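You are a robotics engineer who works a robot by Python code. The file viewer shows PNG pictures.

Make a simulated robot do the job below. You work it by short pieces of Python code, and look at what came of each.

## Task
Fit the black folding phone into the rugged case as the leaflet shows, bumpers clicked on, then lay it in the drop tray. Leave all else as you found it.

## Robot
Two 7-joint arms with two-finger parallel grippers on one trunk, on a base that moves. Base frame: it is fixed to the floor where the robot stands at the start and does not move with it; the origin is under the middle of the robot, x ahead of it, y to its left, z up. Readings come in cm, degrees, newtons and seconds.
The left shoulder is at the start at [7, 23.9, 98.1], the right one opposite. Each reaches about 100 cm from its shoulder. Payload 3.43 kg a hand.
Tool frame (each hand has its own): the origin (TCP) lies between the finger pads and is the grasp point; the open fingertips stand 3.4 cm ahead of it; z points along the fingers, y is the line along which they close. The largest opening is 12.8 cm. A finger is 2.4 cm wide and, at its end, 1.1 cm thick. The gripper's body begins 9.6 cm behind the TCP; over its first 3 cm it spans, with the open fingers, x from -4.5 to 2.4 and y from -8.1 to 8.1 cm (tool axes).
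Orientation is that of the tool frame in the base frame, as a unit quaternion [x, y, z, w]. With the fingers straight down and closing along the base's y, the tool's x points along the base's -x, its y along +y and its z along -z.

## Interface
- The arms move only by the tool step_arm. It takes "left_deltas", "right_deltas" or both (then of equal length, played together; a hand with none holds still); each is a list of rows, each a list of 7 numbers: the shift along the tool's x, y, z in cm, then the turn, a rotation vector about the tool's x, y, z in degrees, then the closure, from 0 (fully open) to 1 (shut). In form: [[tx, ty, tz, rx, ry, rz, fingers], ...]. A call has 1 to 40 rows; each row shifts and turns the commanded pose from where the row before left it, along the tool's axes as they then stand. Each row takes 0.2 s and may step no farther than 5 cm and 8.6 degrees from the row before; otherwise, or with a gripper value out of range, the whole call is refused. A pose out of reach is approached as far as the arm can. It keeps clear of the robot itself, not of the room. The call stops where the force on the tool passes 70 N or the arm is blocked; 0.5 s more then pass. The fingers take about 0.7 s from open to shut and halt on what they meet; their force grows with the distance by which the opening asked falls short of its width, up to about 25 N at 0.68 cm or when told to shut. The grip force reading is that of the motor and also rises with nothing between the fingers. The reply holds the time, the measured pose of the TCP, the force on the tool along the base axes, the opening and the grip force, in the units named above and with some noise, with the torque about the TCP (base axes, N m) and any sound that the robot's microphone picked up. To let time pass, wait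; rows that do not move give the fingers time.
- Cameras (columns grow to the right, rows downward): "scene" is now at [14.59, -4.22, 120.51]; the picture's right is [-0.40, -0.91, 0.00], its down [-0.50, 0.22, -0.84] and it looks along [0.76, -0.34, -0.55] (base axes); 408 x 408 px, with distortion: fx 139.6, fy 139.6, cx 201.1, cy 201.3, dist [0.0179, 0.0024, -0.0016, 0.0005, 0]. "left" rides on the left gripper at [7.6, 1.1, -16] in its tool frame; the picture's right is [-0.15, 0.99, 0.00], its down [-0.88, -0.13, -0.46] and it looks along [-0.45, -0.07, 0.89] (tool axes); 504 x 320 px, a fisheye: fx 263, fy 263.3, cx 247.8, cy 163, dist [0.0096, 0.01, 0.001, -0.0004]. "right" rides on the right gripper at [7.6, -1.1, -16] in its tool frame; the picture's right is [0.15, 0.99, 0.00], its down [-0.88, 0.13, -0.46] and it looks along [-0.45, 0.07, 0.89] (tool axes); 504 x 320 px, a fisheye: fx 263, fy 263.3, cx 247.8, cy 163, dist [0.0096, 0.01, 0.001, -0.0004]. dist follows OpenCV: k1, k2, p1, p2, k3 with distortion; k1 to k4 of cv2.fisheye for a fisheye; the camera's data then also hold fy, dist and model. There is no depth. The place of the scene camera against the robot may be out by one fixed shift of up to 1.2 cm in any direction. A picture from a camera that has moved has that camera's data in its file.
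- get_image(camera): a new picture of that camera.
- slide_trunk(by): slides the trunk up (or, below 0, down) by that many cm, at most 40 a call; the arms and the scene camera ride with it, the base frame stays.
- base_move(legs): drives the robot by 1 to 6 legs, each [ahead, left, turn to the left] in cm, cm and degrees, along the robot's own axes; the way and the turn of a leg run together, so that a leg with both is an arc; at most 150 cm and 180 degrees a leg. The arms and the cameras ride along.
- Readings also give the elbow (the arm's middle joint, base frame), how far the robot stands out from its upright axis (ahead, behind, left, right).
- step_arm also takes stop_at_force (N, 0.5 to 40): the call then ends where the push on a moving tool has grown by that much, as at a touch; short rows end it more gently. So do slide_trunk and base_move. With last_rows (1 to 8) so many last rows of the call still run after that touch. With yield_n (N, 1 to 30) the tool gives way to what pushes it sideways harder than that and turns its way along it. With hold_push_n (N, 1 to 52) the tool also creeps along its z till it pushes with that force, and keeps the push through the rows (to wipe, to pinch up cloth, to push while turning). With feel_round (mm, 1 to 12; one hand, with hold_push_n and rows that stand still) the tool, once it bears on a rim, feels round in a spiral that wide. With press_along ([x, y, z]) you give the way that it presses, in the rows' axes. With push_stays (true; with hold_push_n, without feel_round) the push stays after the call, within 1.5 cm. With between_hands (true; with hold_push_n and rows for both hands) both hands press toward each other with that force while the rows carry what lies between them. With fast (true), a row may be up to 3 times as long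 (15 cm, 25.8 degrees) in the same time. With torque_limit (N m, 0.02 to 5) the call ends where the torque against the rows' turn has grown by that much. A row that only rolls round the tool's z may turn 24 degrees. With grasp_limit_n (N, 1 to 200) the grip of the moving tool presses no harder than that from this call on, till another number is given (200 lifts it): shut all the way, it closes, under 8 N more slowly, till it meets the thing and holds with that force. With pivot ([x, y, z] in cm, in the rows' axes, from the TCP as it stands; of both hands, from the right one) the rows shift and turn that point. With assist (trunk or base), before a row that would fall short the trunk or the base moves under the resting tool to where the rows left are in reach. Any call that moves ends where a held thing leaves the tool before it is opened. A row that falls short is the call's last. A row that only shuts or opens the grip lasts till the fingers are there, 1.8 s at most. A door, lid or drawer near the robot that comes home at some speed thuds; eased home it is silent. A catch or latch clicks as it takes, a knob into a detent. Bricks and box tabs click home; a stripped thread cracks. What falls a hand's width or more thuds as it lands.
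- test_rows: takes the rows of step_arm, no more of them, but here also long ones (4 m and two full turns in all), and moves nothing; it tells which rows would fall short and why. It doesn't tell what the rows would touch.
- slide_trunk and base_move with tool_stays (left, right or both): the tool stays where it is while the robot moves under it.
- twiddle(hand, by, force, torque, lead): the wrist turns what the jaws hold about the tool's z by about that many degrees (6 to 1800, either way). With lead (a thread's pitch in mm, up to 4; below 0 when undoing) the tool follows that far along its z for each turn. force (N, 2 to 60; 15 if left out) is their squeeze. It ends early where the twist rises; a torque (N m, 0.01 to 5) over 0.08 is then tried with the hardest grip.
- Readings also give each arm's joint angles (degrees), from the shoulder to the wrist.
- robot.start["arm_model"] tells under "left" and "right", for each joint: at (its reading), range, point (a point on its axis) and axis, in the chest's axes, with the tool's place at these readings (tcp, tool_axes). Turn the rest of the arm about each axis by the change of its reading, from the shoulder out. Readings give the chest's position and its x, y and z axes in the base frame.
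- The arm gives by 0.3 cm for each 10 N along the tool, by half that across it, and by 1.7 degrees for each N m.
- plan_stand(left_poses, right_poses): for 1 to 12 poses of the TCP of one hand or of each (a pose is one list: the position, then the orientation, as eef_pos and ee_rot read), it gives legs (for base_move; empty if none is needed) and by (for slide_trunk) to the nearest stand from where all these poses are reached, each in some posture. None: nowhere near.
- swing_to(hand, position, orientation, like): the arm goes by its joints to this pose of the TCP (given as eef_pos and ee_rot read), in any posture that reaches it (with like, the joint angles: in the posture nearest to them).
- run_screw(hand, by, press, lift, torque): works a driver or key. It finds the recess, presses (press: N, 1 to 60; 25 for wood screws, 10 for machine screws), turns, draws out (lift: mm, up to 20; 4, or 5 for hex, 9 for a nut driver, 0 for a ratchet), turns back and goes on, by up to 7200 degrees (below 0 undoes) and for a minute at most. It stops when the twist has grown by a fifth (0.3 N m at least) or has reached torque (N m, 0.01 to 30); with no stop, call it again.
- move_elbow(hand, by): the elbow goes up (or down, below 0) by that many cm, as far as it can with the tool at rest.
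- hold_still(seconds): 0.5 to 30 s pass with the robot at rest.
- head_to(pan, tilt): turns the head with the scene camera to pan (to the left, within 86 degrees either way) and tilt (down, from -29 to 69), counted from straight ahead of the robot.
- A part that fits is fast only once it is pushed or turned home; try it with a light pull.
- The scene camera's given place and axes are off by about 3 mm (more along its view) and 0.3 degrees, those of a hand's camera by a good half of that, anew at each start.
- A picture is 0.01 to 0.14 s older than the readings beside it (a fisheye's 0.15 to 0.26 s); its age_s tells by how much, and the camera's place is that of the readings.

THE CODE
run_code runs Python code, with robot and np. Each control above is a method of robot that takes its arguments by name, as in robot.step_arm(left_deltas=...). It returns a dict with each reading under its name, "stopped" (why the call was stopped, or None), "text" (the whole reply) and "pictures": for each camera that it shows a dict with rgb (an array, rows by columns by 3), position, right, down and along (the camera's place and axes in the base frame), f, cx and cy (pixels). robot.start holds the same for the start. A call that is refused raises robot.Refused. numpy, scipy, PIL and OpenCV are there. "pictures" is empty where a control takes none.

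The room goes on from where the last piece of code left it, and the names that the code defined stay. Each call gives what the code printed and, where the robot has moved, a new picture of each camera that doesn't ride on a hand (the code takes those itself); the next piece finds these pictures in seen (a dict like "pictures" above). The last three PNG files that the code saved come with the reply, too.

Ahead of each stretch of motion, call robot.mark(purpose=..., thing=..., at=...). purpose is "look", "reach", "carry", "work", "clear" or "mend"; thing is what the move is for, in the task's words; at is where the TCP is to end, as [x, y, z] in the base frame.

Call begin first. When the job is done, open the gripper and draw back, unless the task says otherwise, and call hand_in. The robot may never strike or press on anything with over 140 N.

Request:
begin()

```text
The code runs in /workdir/runs/start0.
clock: 0.0
left_eef_pos: [67.3, 0.93, 98.71]
left_ee_rot: [-0.001, 1.0, 0.001, 0.0]
left_ft_force: [-0.2, -0.4, 0.1]
left_torque: [0.03, -0.02, -0.02]
left_finger_gap: 12.8
left_grip_force: 0.1
left_joint angles: [101.8, 6.4, -68.6, 63.9, 90.8, -115.3, 59.8]
left_elbow: [48.87, 25.76, 108.19]
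right_eef_pos: [54.14, -44.4, 102.58]
right_ee_rot: [0.0, 1.0, 0.0, 0.0]
right_ft_force: [-0.7, -0.5, -0.5]
right_torque: [0.03, -0.01, 0.01]
right_finger_gap: 12.81
right_grip_force: 0.1
right_joint angles: [122.8, 59.7, -91.9, 92.1, -71.6, 115.3, -143.8]
right_elbow: [27.56, -59.35, 111.19]
trunk travel left (down, up): [-46.2, 47.8]
robot x, y, heading: [-0.14, 0.03, 0.1]
stands out: [72.9, 29.9, 34.0, 66.8]
chest position: [0.38, -0.17, 98.1]
chest axes: [[1.0, 0.0, -0.0043], [0.0, 1.0, 0.0017], [0.0043, -0.0017, 1.0]]
head pan, tilt: [-23.8, 33.0]
at 0 s; pictures: scene
```

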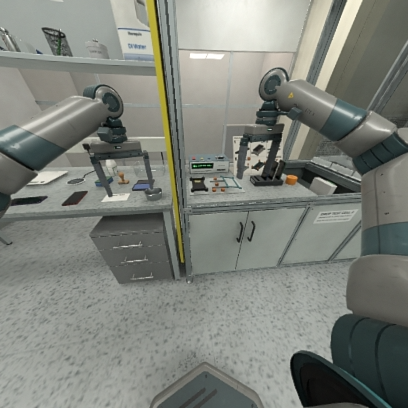

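```python
from PIL import Image
import cv2, os, json
print(os.getcwd())
print(robot.start.keys())
print([m for m in dir(robot) if not m.startswith('_')])
def save(p,name,s=2,box=None):
    im=Image.fromarray(p['rgb'])
    if box: im=im.crop(box)
    im=im.resize((int(im.width*s),int(im.height*s)),Image.LANCZOS); im.save(name)
def pic(c):
    r=robot.get_image(camera=c)
    return r['pictures'][c]
P0={c:pic(c) for c in ['scene','left','right']}
for c in P0:
    print(c,{k:v for k,v in P0[c].items() if k!='rgb'})
save(P0['scene'],'s.png',3);save(P0['left'],'l.png',2.5);save(P0['right'],'r.png',2.5)
print(robot.start['arm_model'])
```

```text
/workdir/runs/start0
dict_keys(['stopped', 'text', 'clock', 'left_eef_pos', 'left_ee_rot', 'left_ft_force', 'left_torque', 'left_finger_gap', 'left_grip_force', 'left_joint angles', 'left_elbow', 'right_eef_pos', 'right_ee_rot', 'right_ft_force', 'right_torque', 'right_finger_gap', 'right_grip_force', 'right_joint angles', 'right_elbow', 'trunk travel left (down, up)', 'robot x, y, heading', 'stands out', 'chest position', 'chest axes', 'head pan, tilt', 'pictures', 'arm_model'])
['Refused', 'start']
scene {'position': array([ 14.59,  -4.22, 120.51]), 'right': array([-4.039e-01, -9.148e-01,  2.000e-04]), 'down': array([-0.5024,  0.2217, -0.8357]), 'along': array([ 0.7645, -0.3376, -0.5492]), 'f': 139.6, 'cx': 201.1, 'cy': 201.3, 'fy': 139.6, 'dist': array([ 0.0179,  0.0024, -0.0016,  0.0005,  0.    ]), 'model': 'radial', 'age_s': 0.042}
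left {'position': array([ 59.71,   2.  , 114.68]), 'right': array([0.1469, 0.9892, 0.0027]), 'down': array([ 0.8813, -0.1321,  0.4538]), 'along': array([ 0.4493, -0.0642, -0.8911]), 'f': 263.0, 'cx': 247.8, 'cy': 163.0, 'fy': 263.3, 'dist': array([ 0.0096,  0.01  ,  0.001 , -0.0004]), 'model': 'fisheye', 'age_s': 0.215}
right {'position': array([ 46.53, -45.43, 118.77]), 'right': array([-1.463e-01,  9.892e-01,  8.000e-04]), 'down': array([0.8812, 0.13  , 0.4543]), 'along': array([ 0.4494,  0.0671, -0.8908]), 'f': 263.0, 'cx': 247.8, 'cy': 163.0, 'fy': 263.3, 'dist': array([ 0.0096,  0.01  ,  0.001 , -0.0004]), 'model': 'fisheye', 'age_s': 0.189}
{'left': {'at': [101.82, 6.42, -68.6, 63.86, 90.84, -115.31, 59.83], 'range': [[-66.0, 170.0], [-23.0, 147.0], [-147.0, 147.0], [2.0, 144.0], [-164.0, 164.0], [-115.0, 115.0], [-172.0, 172.0]], 'point': [[6.58, 16.5, 0.04], [6.58, 24.11, 0.02], [19.07, 25.56, 2.69], [48.29, 25.9, 10.16], [55.96, 19.15, 14.88], [66.29, 1.29, 24.79], [66.33, 1.28, 19.29]], 'axis': [[0.0, -1.0, 0.0017], [-0.2091, 0.0017, 0.9779], [-0.9718, -0.1122, -0.2076], [0.2346, -0.3641, -0.9013], [-0.4511, 0.7805, -0.4328], [-0.8644, -0.5027, -0.0057], [-0.0079, 0.0022, 1.0]], 'slides': [False, False, False, False, False, False, False], 'tcp': [66.47, 1.24, 1.19], 'tool_axes': [[-1.0, -0.0002, -0.0079], [-0.0002, 1.0, -0.0022], [0.0079, -0.0022, -1.0]]}, 'right': {'at': [122.77, 59.74, -91.88, 92.06, -71.55, 115.32, -143.8], 'range': [[-66.0, 170.0], [-23.0, 147.0], [-147.0, 147.0], [2.0, 144.0], [-164.0, 164.0], [-115.0, 115.0], [-172.0, 172.0]], 'point': [[6.58, -16.16, 0.09], [6.58, -23.77, 0.11], [12.01, -34.87, 3.65], [27.1, -59.11, 13.38], [36.39, -56.1, 18.98], [53.01, -43.85, 28.86], [53.05, -43.87, 23.36]], 'axis': [[0.0, -1.0, 0.0017], [0.5449, -0.0015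, -0.8385], [0.4226, -0.8632, 0.2761], [-0.5209, 0.018, 0.8535], [0.7261, 0.5351, 0.4318], [-0.5907, 0.8069, -0.0067], [0.0077, -0.0027, -1.0]], 'slides': [False, False, False, False, False, False, False], 'tcp': [53.19, -43.92, 5.27], 'tool_axes': [[-1.0, -0.0001, -0.0077], [0.0, 1.0, -0.0027], [0.0077, -0.0027, -1.0]]}}
at 0 s; pictures: s.png, l.png, r.png
```

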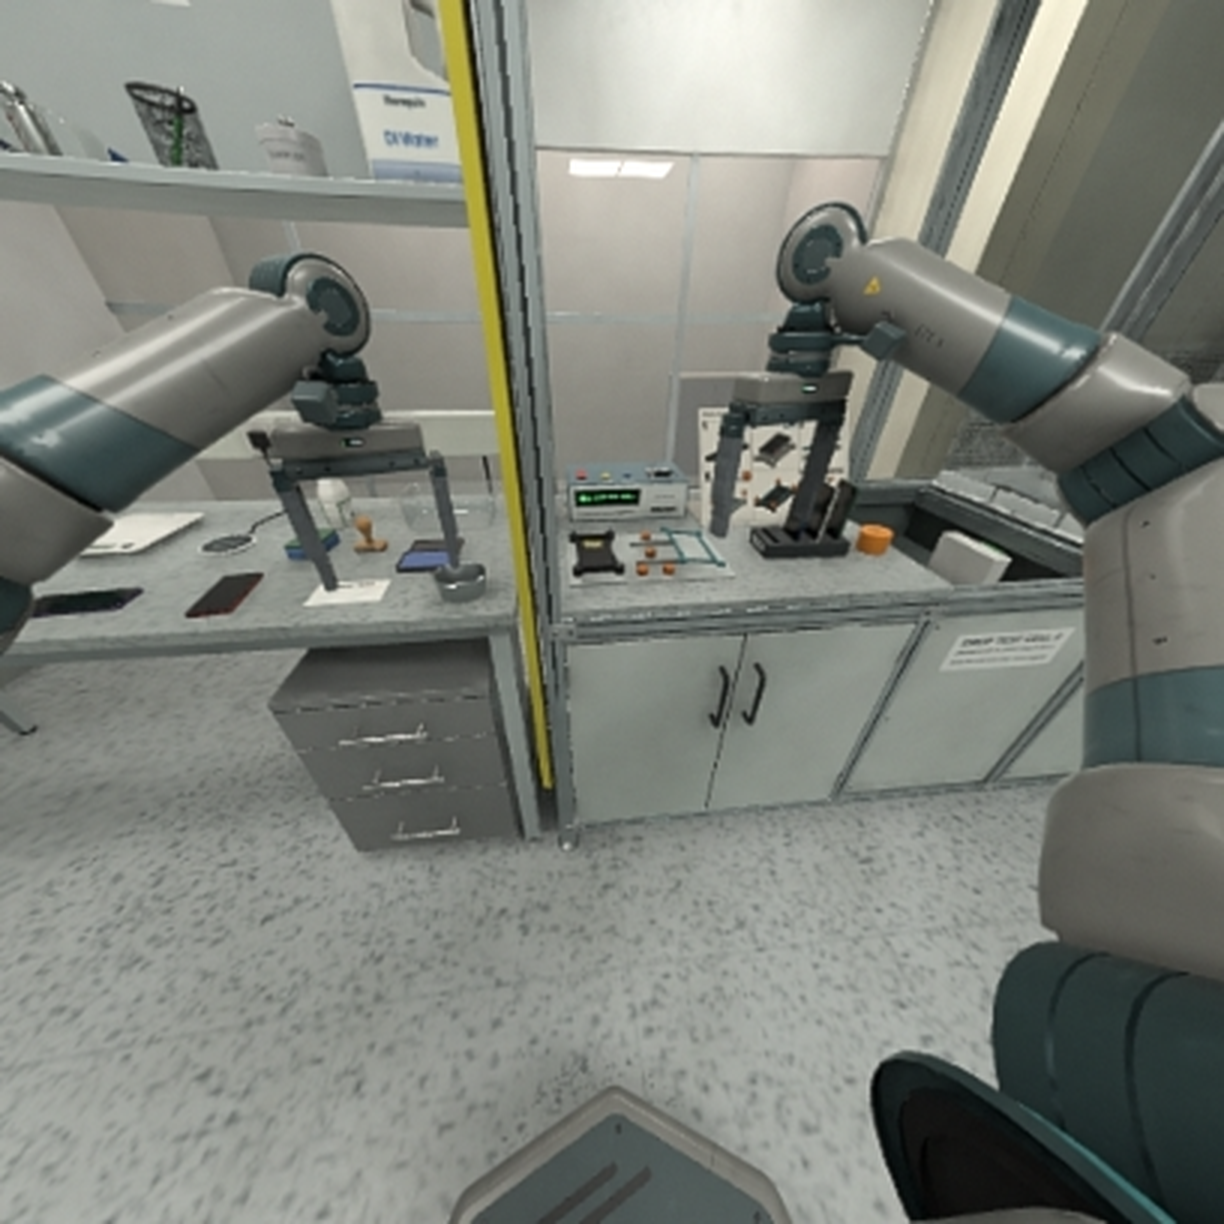

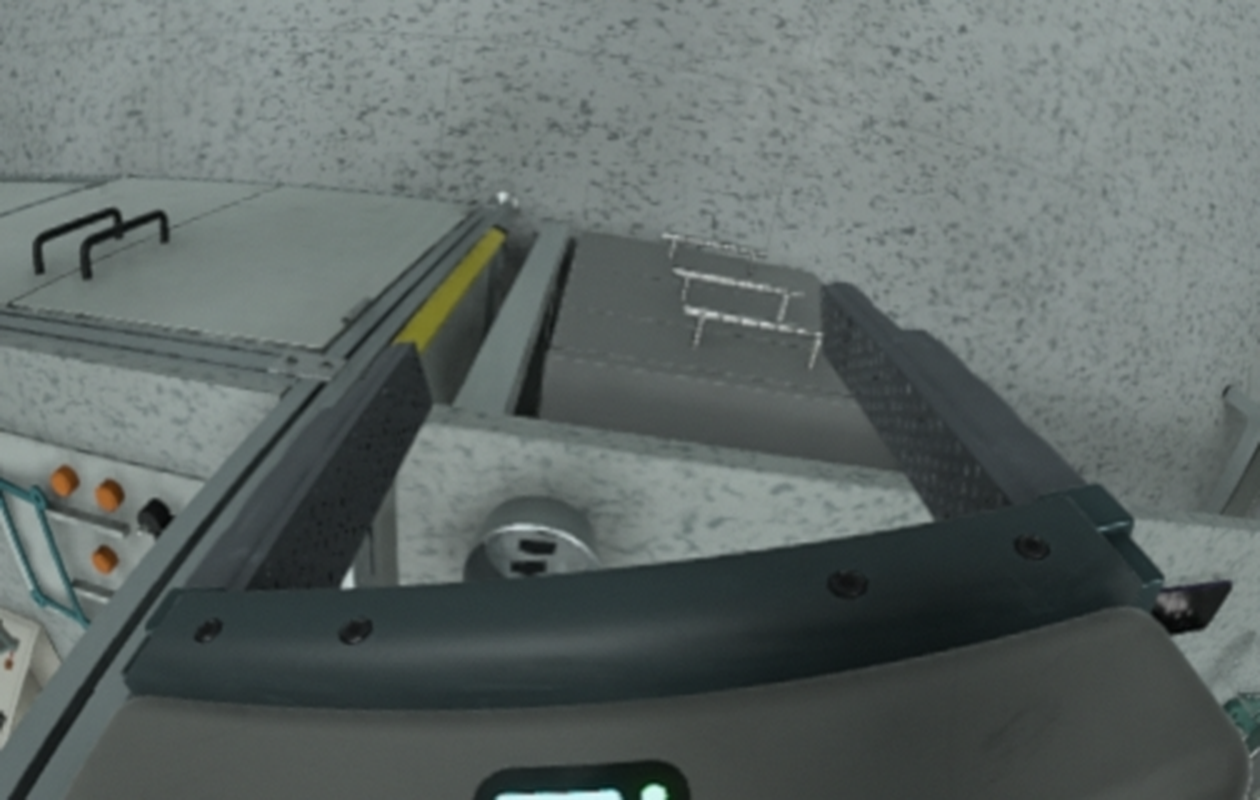

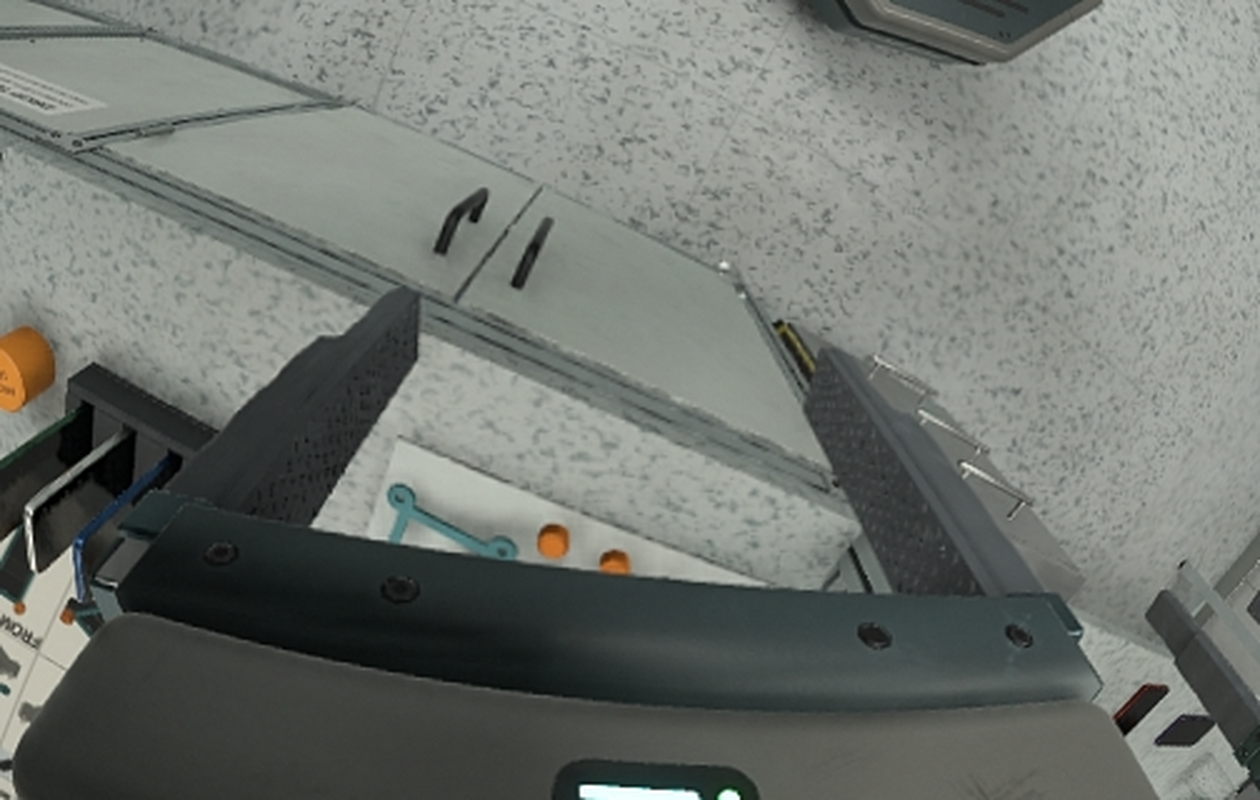

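```python
from scipy.spatial.transform import Rotation as Rot
def Rc(p): return np.stack([p['right'],p['down'],p['along']],1)
def ray(p,uv):
    uv=np.array(uv,float).reshape(-1,1,2)
    K=np.array([[p['f'],0,p['cx']],[0,p['fy'],p['cy']],[0,0,1]])
    if p['model']=='fisheye': n=cv2.fisheye.undistortPoints(uv,K,np.array(p['dist']).reshape(4,1))
    else: n=cv2.undistortPoints(uv,K,np.array(p['dist']))
    n=n.reshape(-1,2); d=np.c_[n,np.ones(len(n))]@Rc(p).T
    d/=np.linalg.norm(d,axis=1,keepdims=True)
    return d if len(d)>1 else d[0]
def proj(p,X):
    X=np.array(X,float).reshape(-1,3); c=(X-p['position'])@Rc(p)
    if p['model']=='fisheye':
        r=np.hypot(c[:,0],c[:,1]); th=np.arctan2(r,c[:,2]); k=p['dist']
        td=th*(1+k[0]*th**2+k[1]*th**4+k[2]*th**6+k[3]*th**8)
        s=td/np.maximum(r,1e-9); x=c[:,0]*s;y=c[:,1]*s
    else:
        z=np.maximum(c[:,2],1e-3);a=c[:,0]/z;b=c[:,1]/z;r2=a*a+b*b;k1,k2,p1,p2,k3=p['dist']
        g=1+k1*r2+k2*r2**2+k3*r2**3
        x=a*g+2*p1*a*b+p2*(r2+2*a*a);y=b*g+p1*(r2+2*b*b)+2*p2*a*b
    o=np.c_[x*p['f']+p['cx'],y*p['fy']+p['cy']]
    return o if len(o)>1 else o[0]
def onz(p,uv,z):
    d=ray(p,uv); d=d.reshape(-1,3); t=(z-p['position'][2])/d[:,2]
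    o=p['position']+d*t[:,None]
    return o if len(o)>1 else o[0]
def tri(*obs):
    A=np.zeros((3,3));b=np.zeros(3)
    for p,uv in obs:
        d=ray(p,uv);M=np.eye(3)-np.outer(d,d);A+=M;b+=M@p['position']
    X=np.linalg.solve(A,b)
    return X,[np.round(proj(p,X)-np.array(uv),1) for p,uv in obs]
def avg(c,n=6):
    ps=[pic(c) for _ in range(n)]
    p=dict(ps[-1]); p['rgb']=np.mean([q['rgb'].astype(float) for q in ps],0).round().astype(np.uint8)
    for k in ['position','right','down','along']: p[k]=np.mean([q[k] for q in ps],0)
    return p
np.set_printoptions(precision=2,suppress=True)
S0=avg('scene',10)
save(S0,'a.png',8,(180,120,320,220))
save(S0,'b.png',7,(0,140,180,230))
save(S0,'c.png',8,(270,130,408,240))
```

```text
at 0 s; pictures: a.png, b.png, c.png
```

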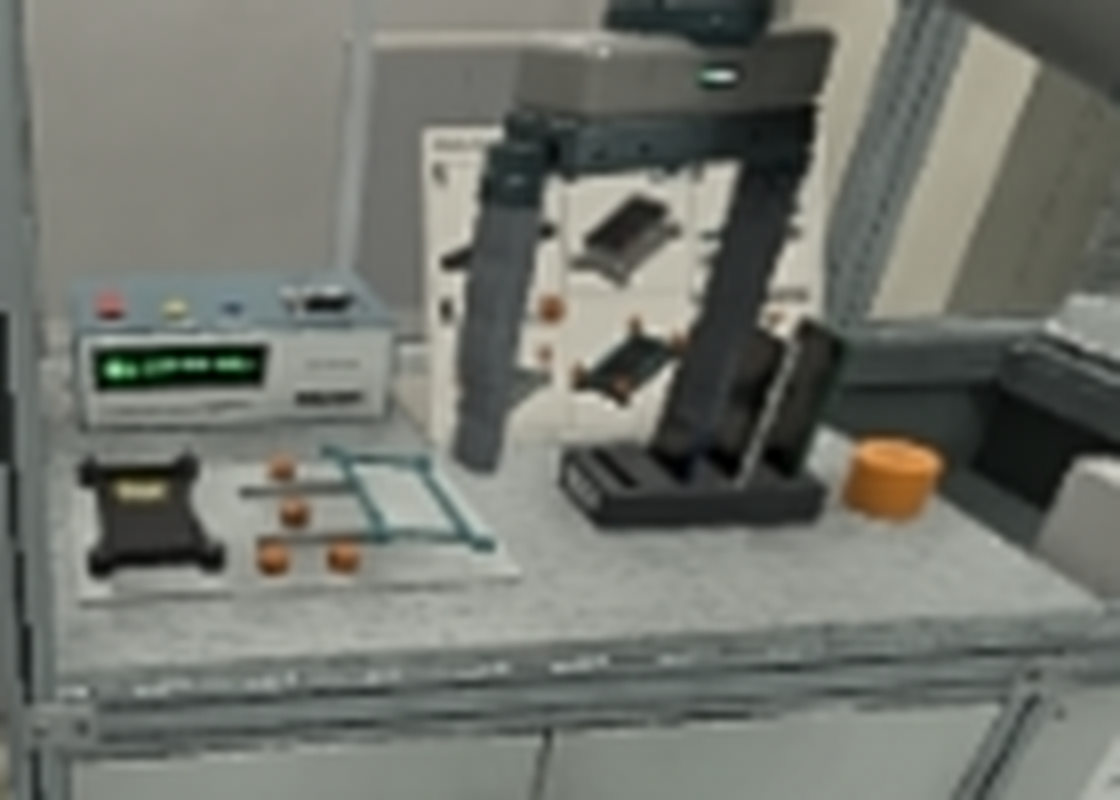

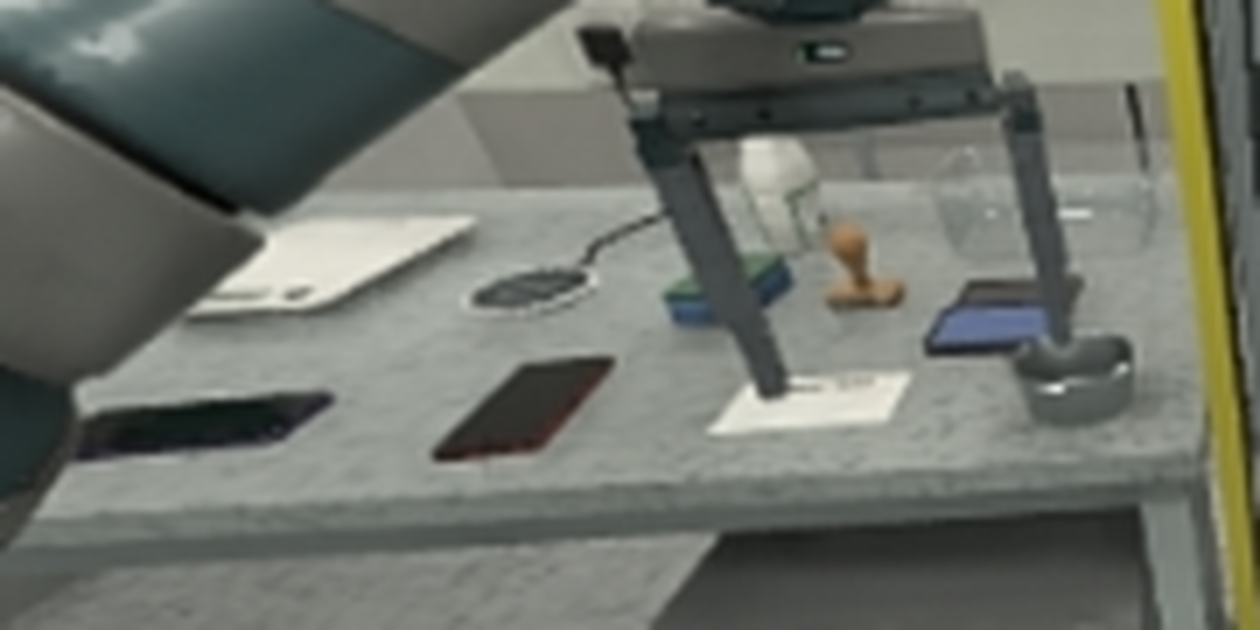

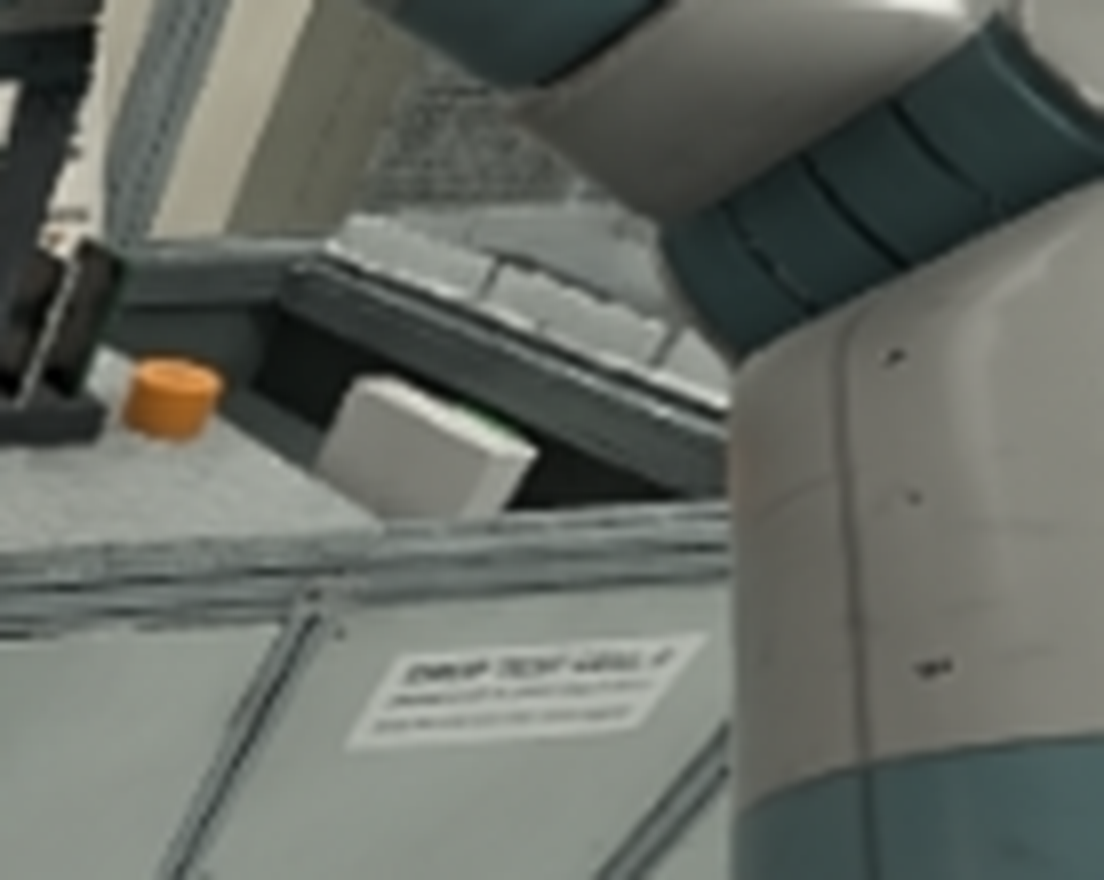

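```python
def px(X,Y,s,x0=0,y0=0): return (x0+X/s-0.5,y0+Y/s-0.5)
L0=avg('left',6);R0=avg('right',6)
print(tri((S0,px(342,558,8,180,120)),(R0,px(553,541,2.5)),(L0,px(64,481,2.5))))
print(tri((S0,px(272,558,8,180,120)),(R0,px(614,566,2.5)),(L0,px(109,495,2.5))))
print('frame ear',tri((S0,px(483,543,8,180,120)),(R0,px(401,497,2.5))))
print('mat corner',tri((S0,px(520,574,8,180,120)),(R0,px(399,437,2.5))))
print('orange',tri((S0,px(892,478,8,180,120)),(R0,px(15,370,2.5))))
print('foot',tri((S0,px(568,845,3)),(R0,px(725,267,2.5)),(L0,px(503,199,2.5))))
print('bowl',tri((S0,px(1075,365,7,0,140)),(L0,px(535,560,2.5))))
def ortho(p,z,xr,yr,res,ang=0,org=(0,0)):
    # rows: x decreasing, cols: y decreasing (in frame rotated by ang)
    xs=np.arange(xr[1],xr[0],-res);ys=np.arange(yr[1],yr[0],-res)
    X,Y=np.meshgrid(xs,ys,indexing='ij');c,s=np.cos(np.radians(ang)),np.sin(np.radians(ang))
    W=np.stack([org[0]+c*X-s*Y,org[1]+s*X+c*Y,np.full_like(X,z,dtype=float)],-1).reshape(-1,3)
    uv=proj(p,W).reshape(X.shape+(2,)).astype(np.float32)
    return cv2.remap(p['rgb'],uv[...,0],uv[...,1],cv2.INTER_CUBIC)
def grid(im,xr,yr,res,step,col=(255,255,0),alpha=0.35):
    im=im.copy();ov=im.copy()
    for x in np.arange(np.ceil(xr[0]/step)*step,xr[1],step):
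        r=int(round((xr[1]-x)/res));cv2.line(ov,(0,r),(im.shape[1],r),col,1)
    for y in np.arange(np.ceil(yr[0]/step)*step,yr[1],step):
        r=int(round((yr[1]-y)/res));cv2.line(ov,(r,0),(r,im.shape[0]),col,1)
    im=cv2.addWeighted(ov,alpha,im,1-alpha,0)
    for x in np.arange(np.ceil(xr[0]/step)*step,xr[1],step):
        r=int(round((xr[1]-x)/res));cv2.putText(im,'%g'%x,(2,r-2),0,0.45,(255,0,0),1)
    for y in np.arange(np.ceil(yr[0]/step)*step,yr[1],step):
        r=int(round((yr[1]-y)/res));cv2.putText(im,'%g'%y,(r+2,12),0,0.45,(255,0,0),1)
    return im
```

```text
(array([ 76.63, -45.73,  81.1 ]), [array([ 0.6, -0.5]), array([ 1.1, -1.3]), array([1.3, 0.7])])
(array([ 78.42, -40.93,  81.13]), [array([ 0.7, -0.3]), array([ 1.4, -0.7]), array([1.3, 1. ])])
frame ear (array([ 75.82, -57.64,  79.9 ]), [array([-0., -0.]), array([-0. , -0.1])])
mat corner (array([ 71.05, -57.71,  79.47]), [array([0.2, 0.1]), array([0.4, 0.8])])
orange (array([ 69.51, -94.28,  81.16]), [array([ 0.4, -0. ]), array([0.7, 0.6])])
foot (array([ 74.53, -20.61,  -0.78]), [array([1.3, 0.4]), array([1.6, 0.5]), array([0.6, 1.3])])
bowl (array([85.  , -7.07, 83.56]), [array([-0.1,  0.1]), array([-0.3,  0.2])])
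at 0 s; pictures: none, as the robot has not moved
```

```python
xr=(0,160);yr=(-180,80)
Image.fromarray(grid(ortho(S0,79.5,xr,yr,0.2),xr,yr,0.2,10)).save('a.png')
Image.fromarray(grid(ortho(S0,0,xr,yr,0.2),xr,yr,0.2,10)).save('b.png')
Image.fromarray(grid(ortho(R0,79.5,xr,yr,0.2),xr,yr,0.2,10)).save('c.png')
```

```text
at 0 s; pictures: a.png, b.png, c.png
```

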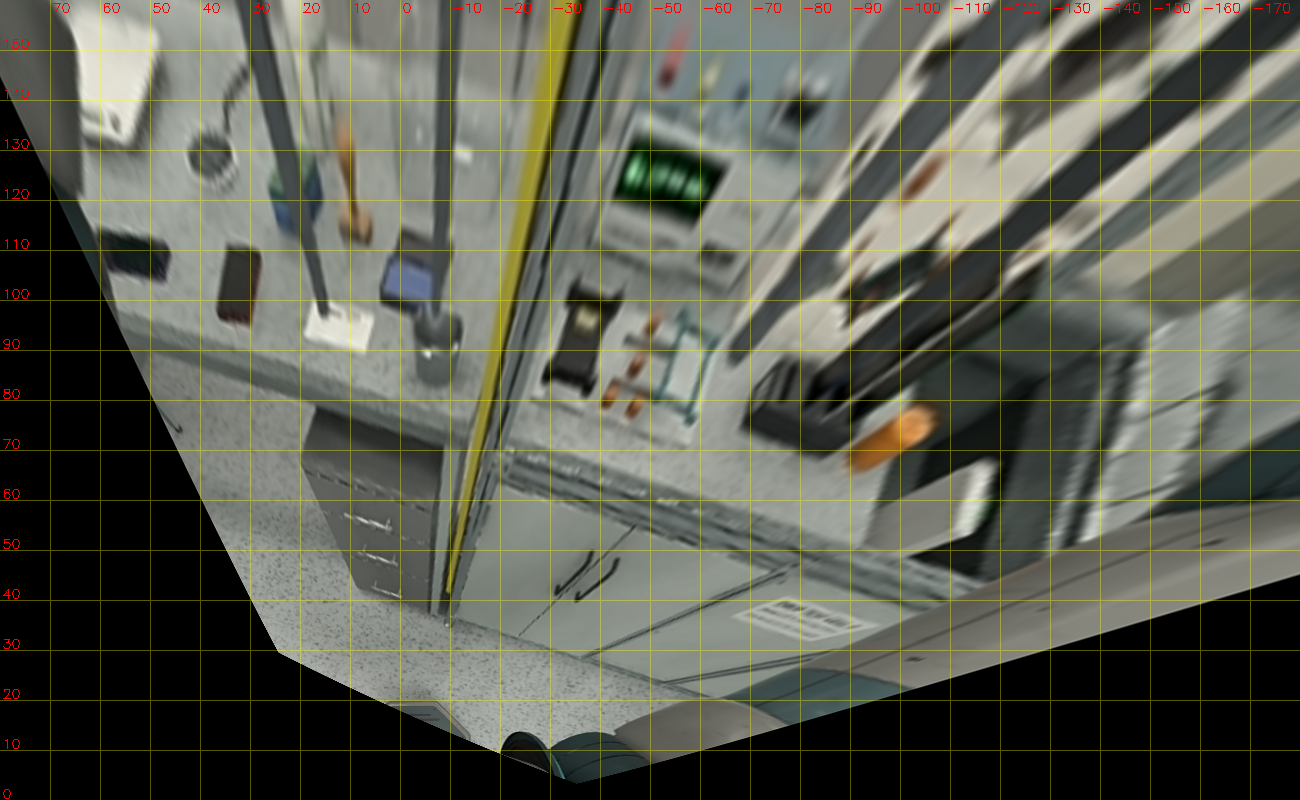

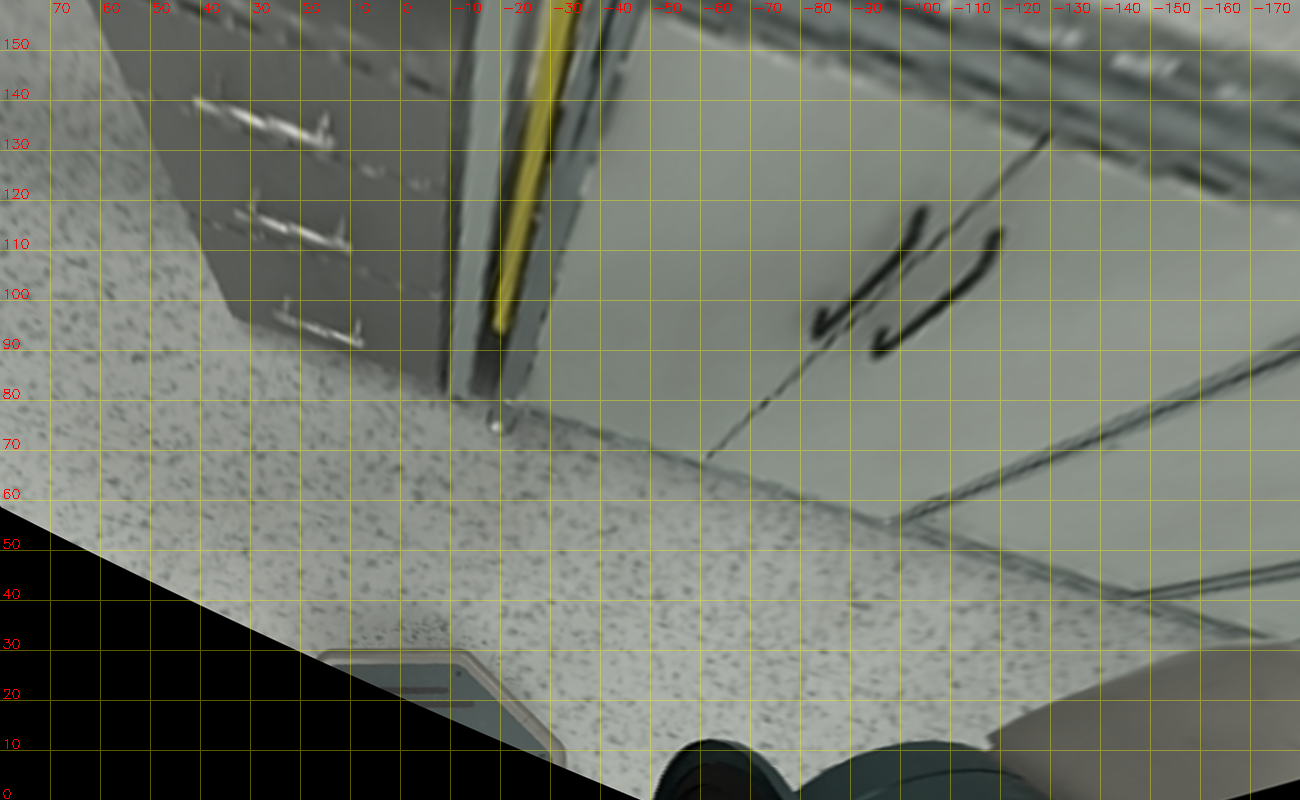

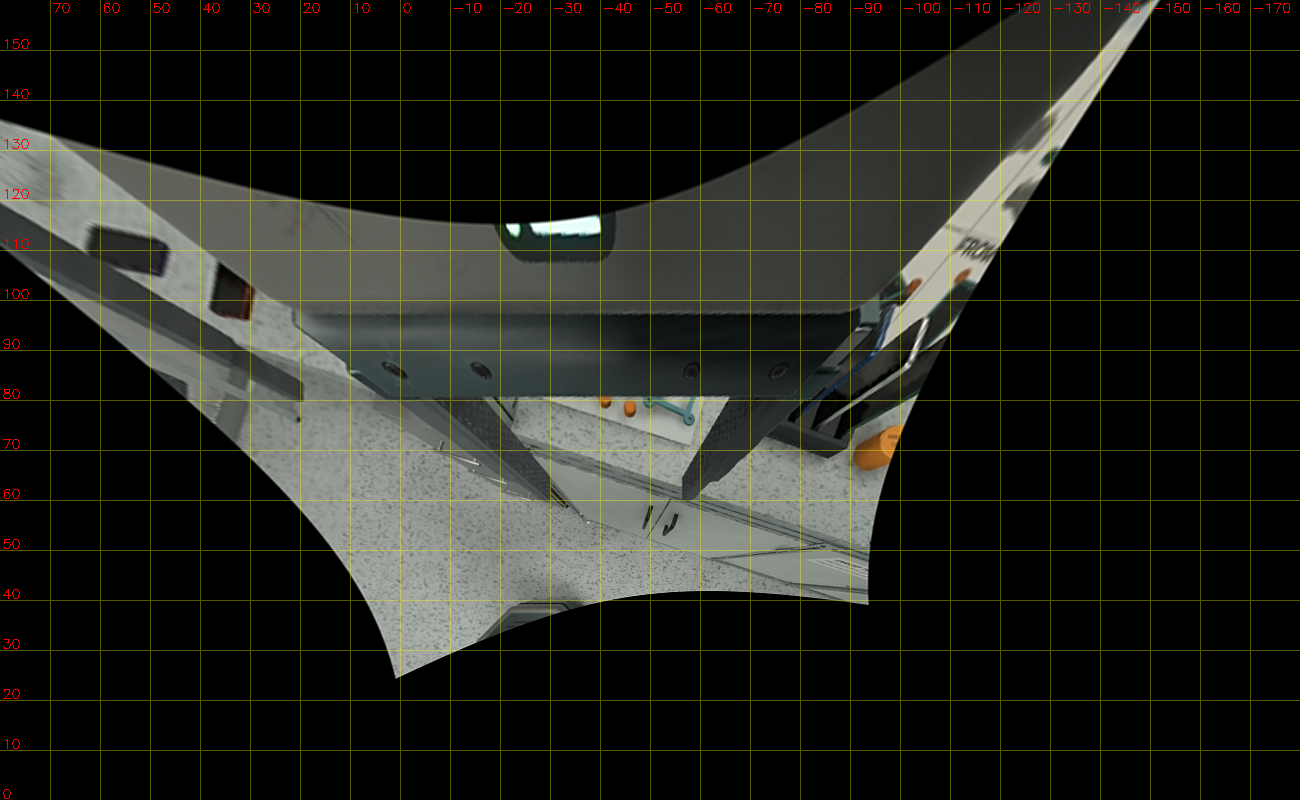

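```python
robot.mark(purpose='look',thing='black folding phone',at=[67.3,0.9,98.7])
r=robot.head_to(pan=25,tilt=25)
print(r['text'])
S1=avg('scene',8)
save(S1,'a.png',3)
```

```text
clock: 1.6
left_eef_pos: [67.32, 0.94, 98.72]
left_ee_rot: [-0.001, 1.0, 0.001, -0.001]
left_ft_force: [0.5, -0.7, 0.2]
left_torque: [0.0, 0.01, -0.01]
left_finger_gap: 12.8
left_grip_force: 0.0
left_joint angles: [101.9, 6.4, -68.6, 63.7, 90.8, -115.4, 59.7]
left_elbow: [48.87, 25.76, 108.19]
right_eef_pos: [54.13, -44.38, 102.55]
right_ee_rot: [0.0, 1.0, 0.001, 0.0]
right_ft_force: [-0.1, -0.9, 0.3]
right_torque: [-0.01, 0.03, 0.01]
right_finger_gap: 12.81
right_grip_force: 0.1
right_joint angles: [122.7, 59.7, -91.8, 92.1, -71.5, 115.3, -143.8]
right_elbow: [27.62, -59.32, 111.26]
trunk travel left (down, up): [-46.2, 47.8]
robot x, y, heading: [-0.14, 0.03, 0.1]
stands out: [72.9, 29.9, 34.0, 66.8]
chest position: [0.38, -0.17, 98.1]
chest axes: [[1.0, 0.0, -0.0043], [0.0, 1.0, 0.0017], [0.0043, -0.0017, 1.0]]
head pan, tilt: [24.9, 24.9]
at 2 s; pictures: scene, a.png
```

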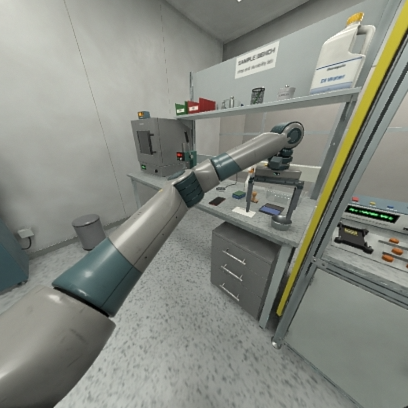

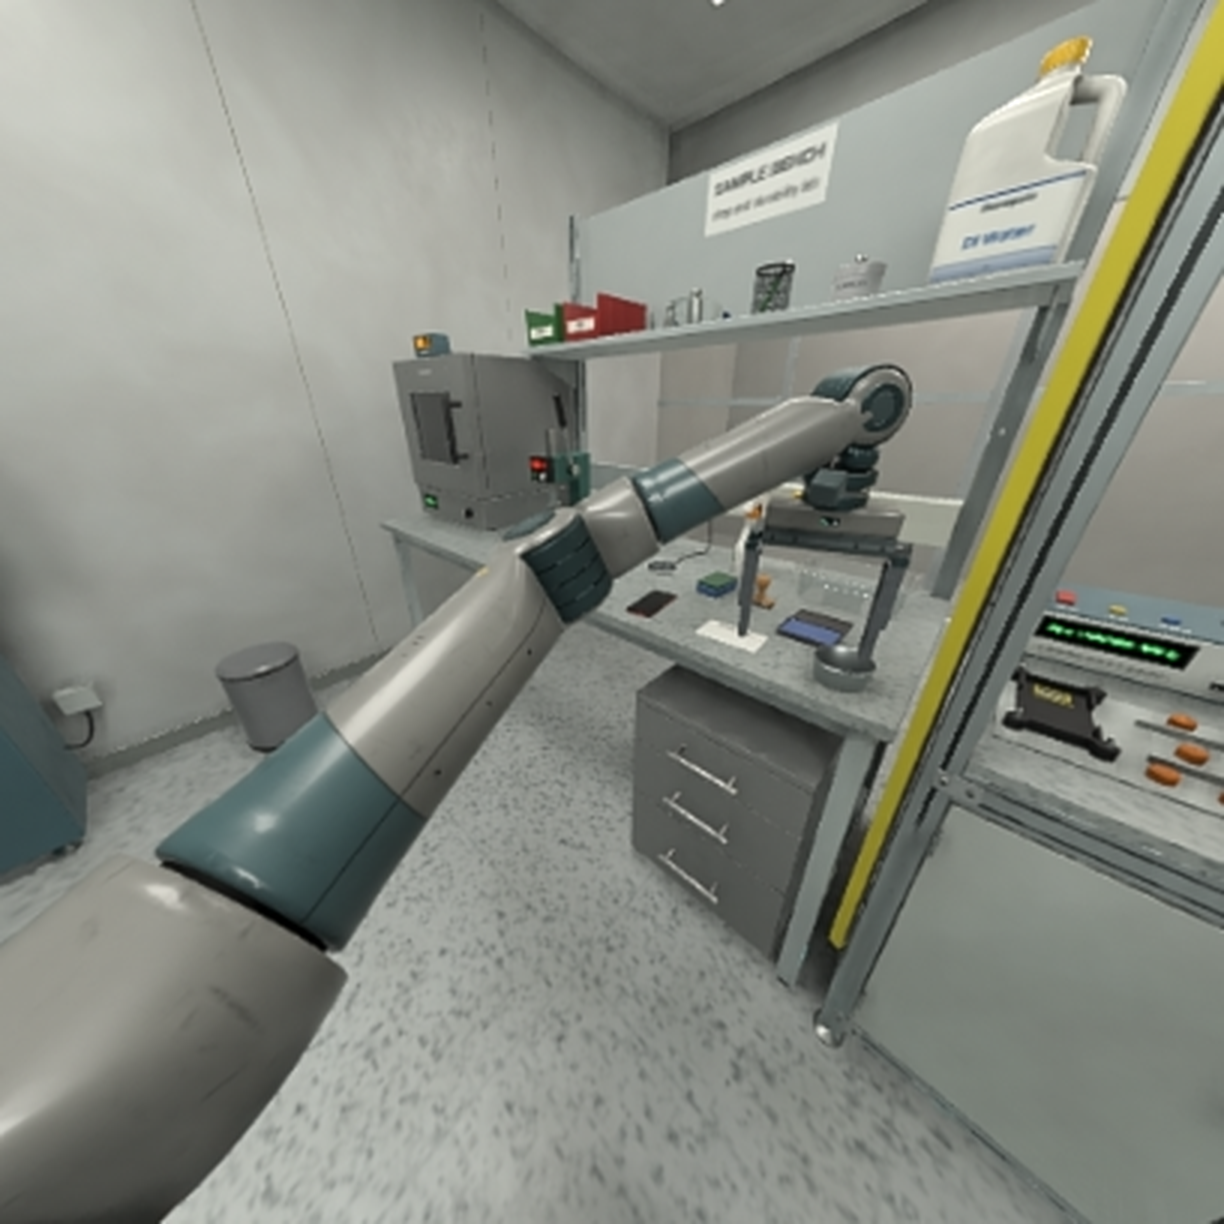

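```python
robot.mark(purpose='look',thing='drop tray',at=[54.1,-44.4,102.6])
r=robot.head_to(pan=-65,tilt=22)
S2=avg('scene',8)
save(S2,'a.png',3)
save(S2,'b.png',8,(80,140,240,260))
```

```text
at 4 s; pictures: scene, a.png, b.png
```

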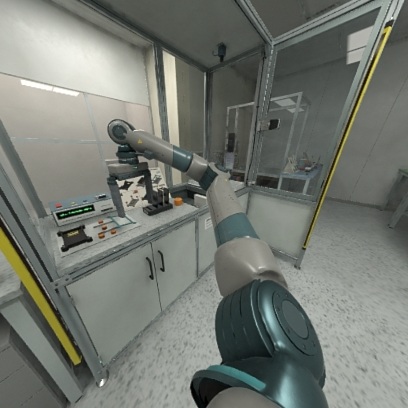

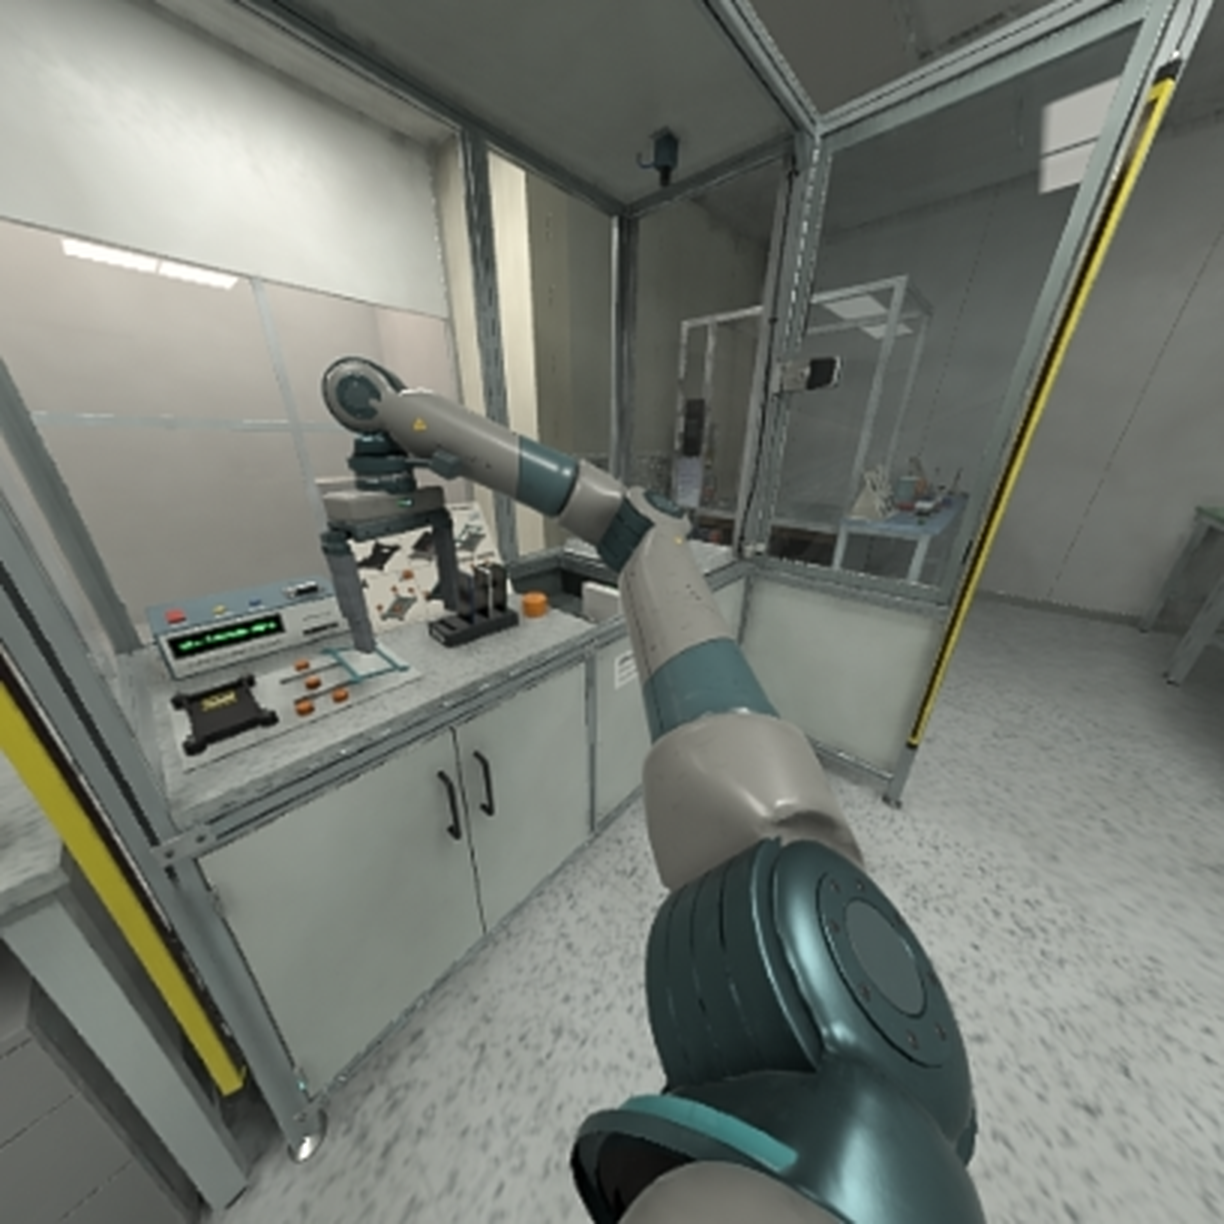

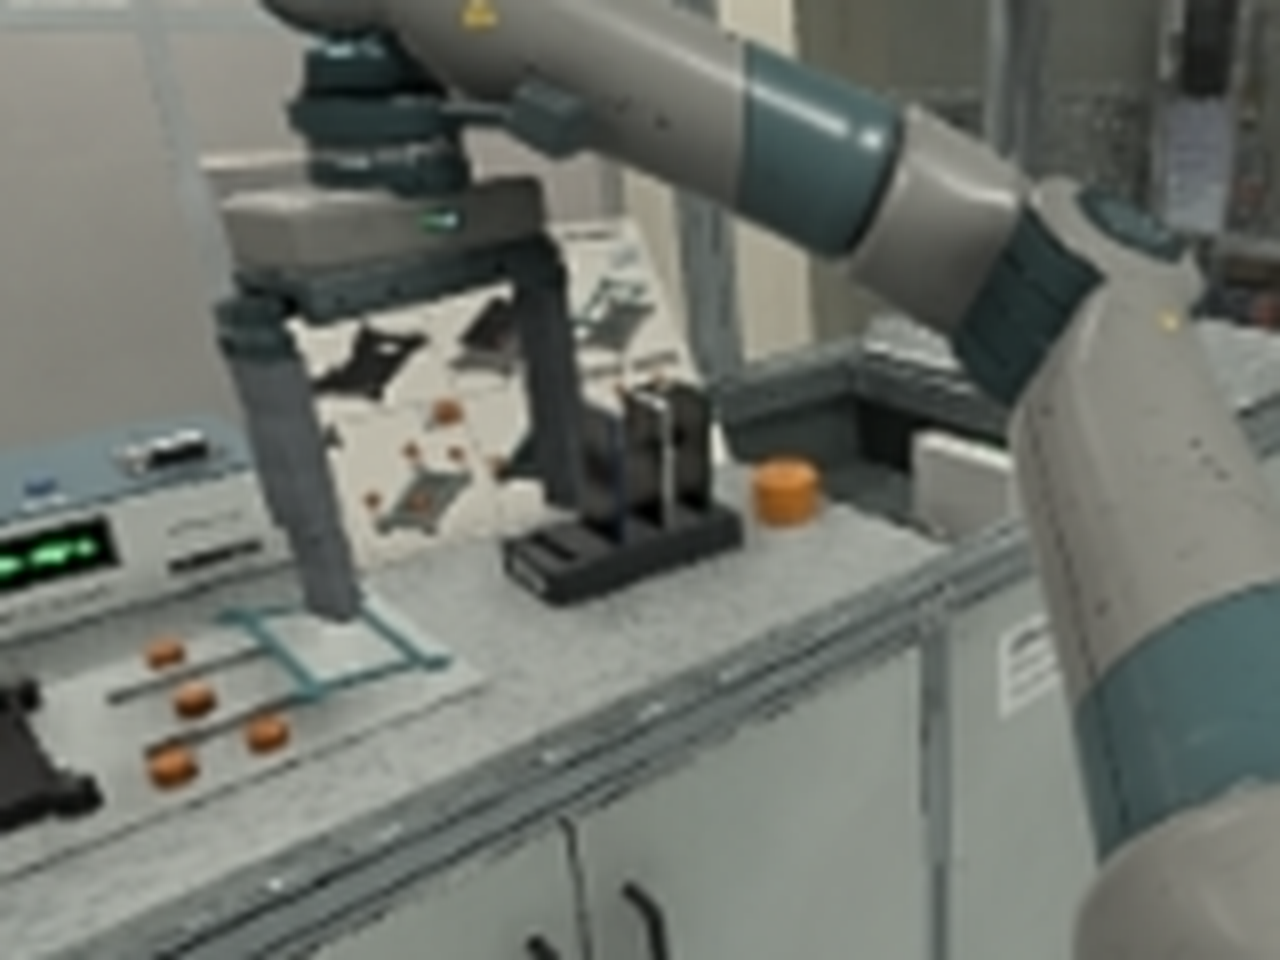

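```python
def enh(p,box,s,g=0.6,rot=0):
    im=Image.fromarray(p['rgb']).crop(box); im=im.resize((int(im.width*s),int(im.height*s)),Image.LANCZOS)
    a=(255*(np.array(im)/255.)**g).astype(np.uint8)
    return Image.fromarray(np.ascontiguousarray(np.rot90(a,rot)))
enh(R0,(424,240,504,320),12,0.7,2).save('a.png')
enh(L0,(424,200,504,320),8,0.7,2).save('b.png')
enh(S1,(120,140,260,230),9,0.8).save('c.png')
```

```text
at 4 s; pictures: a.png, b.png, c.png
```

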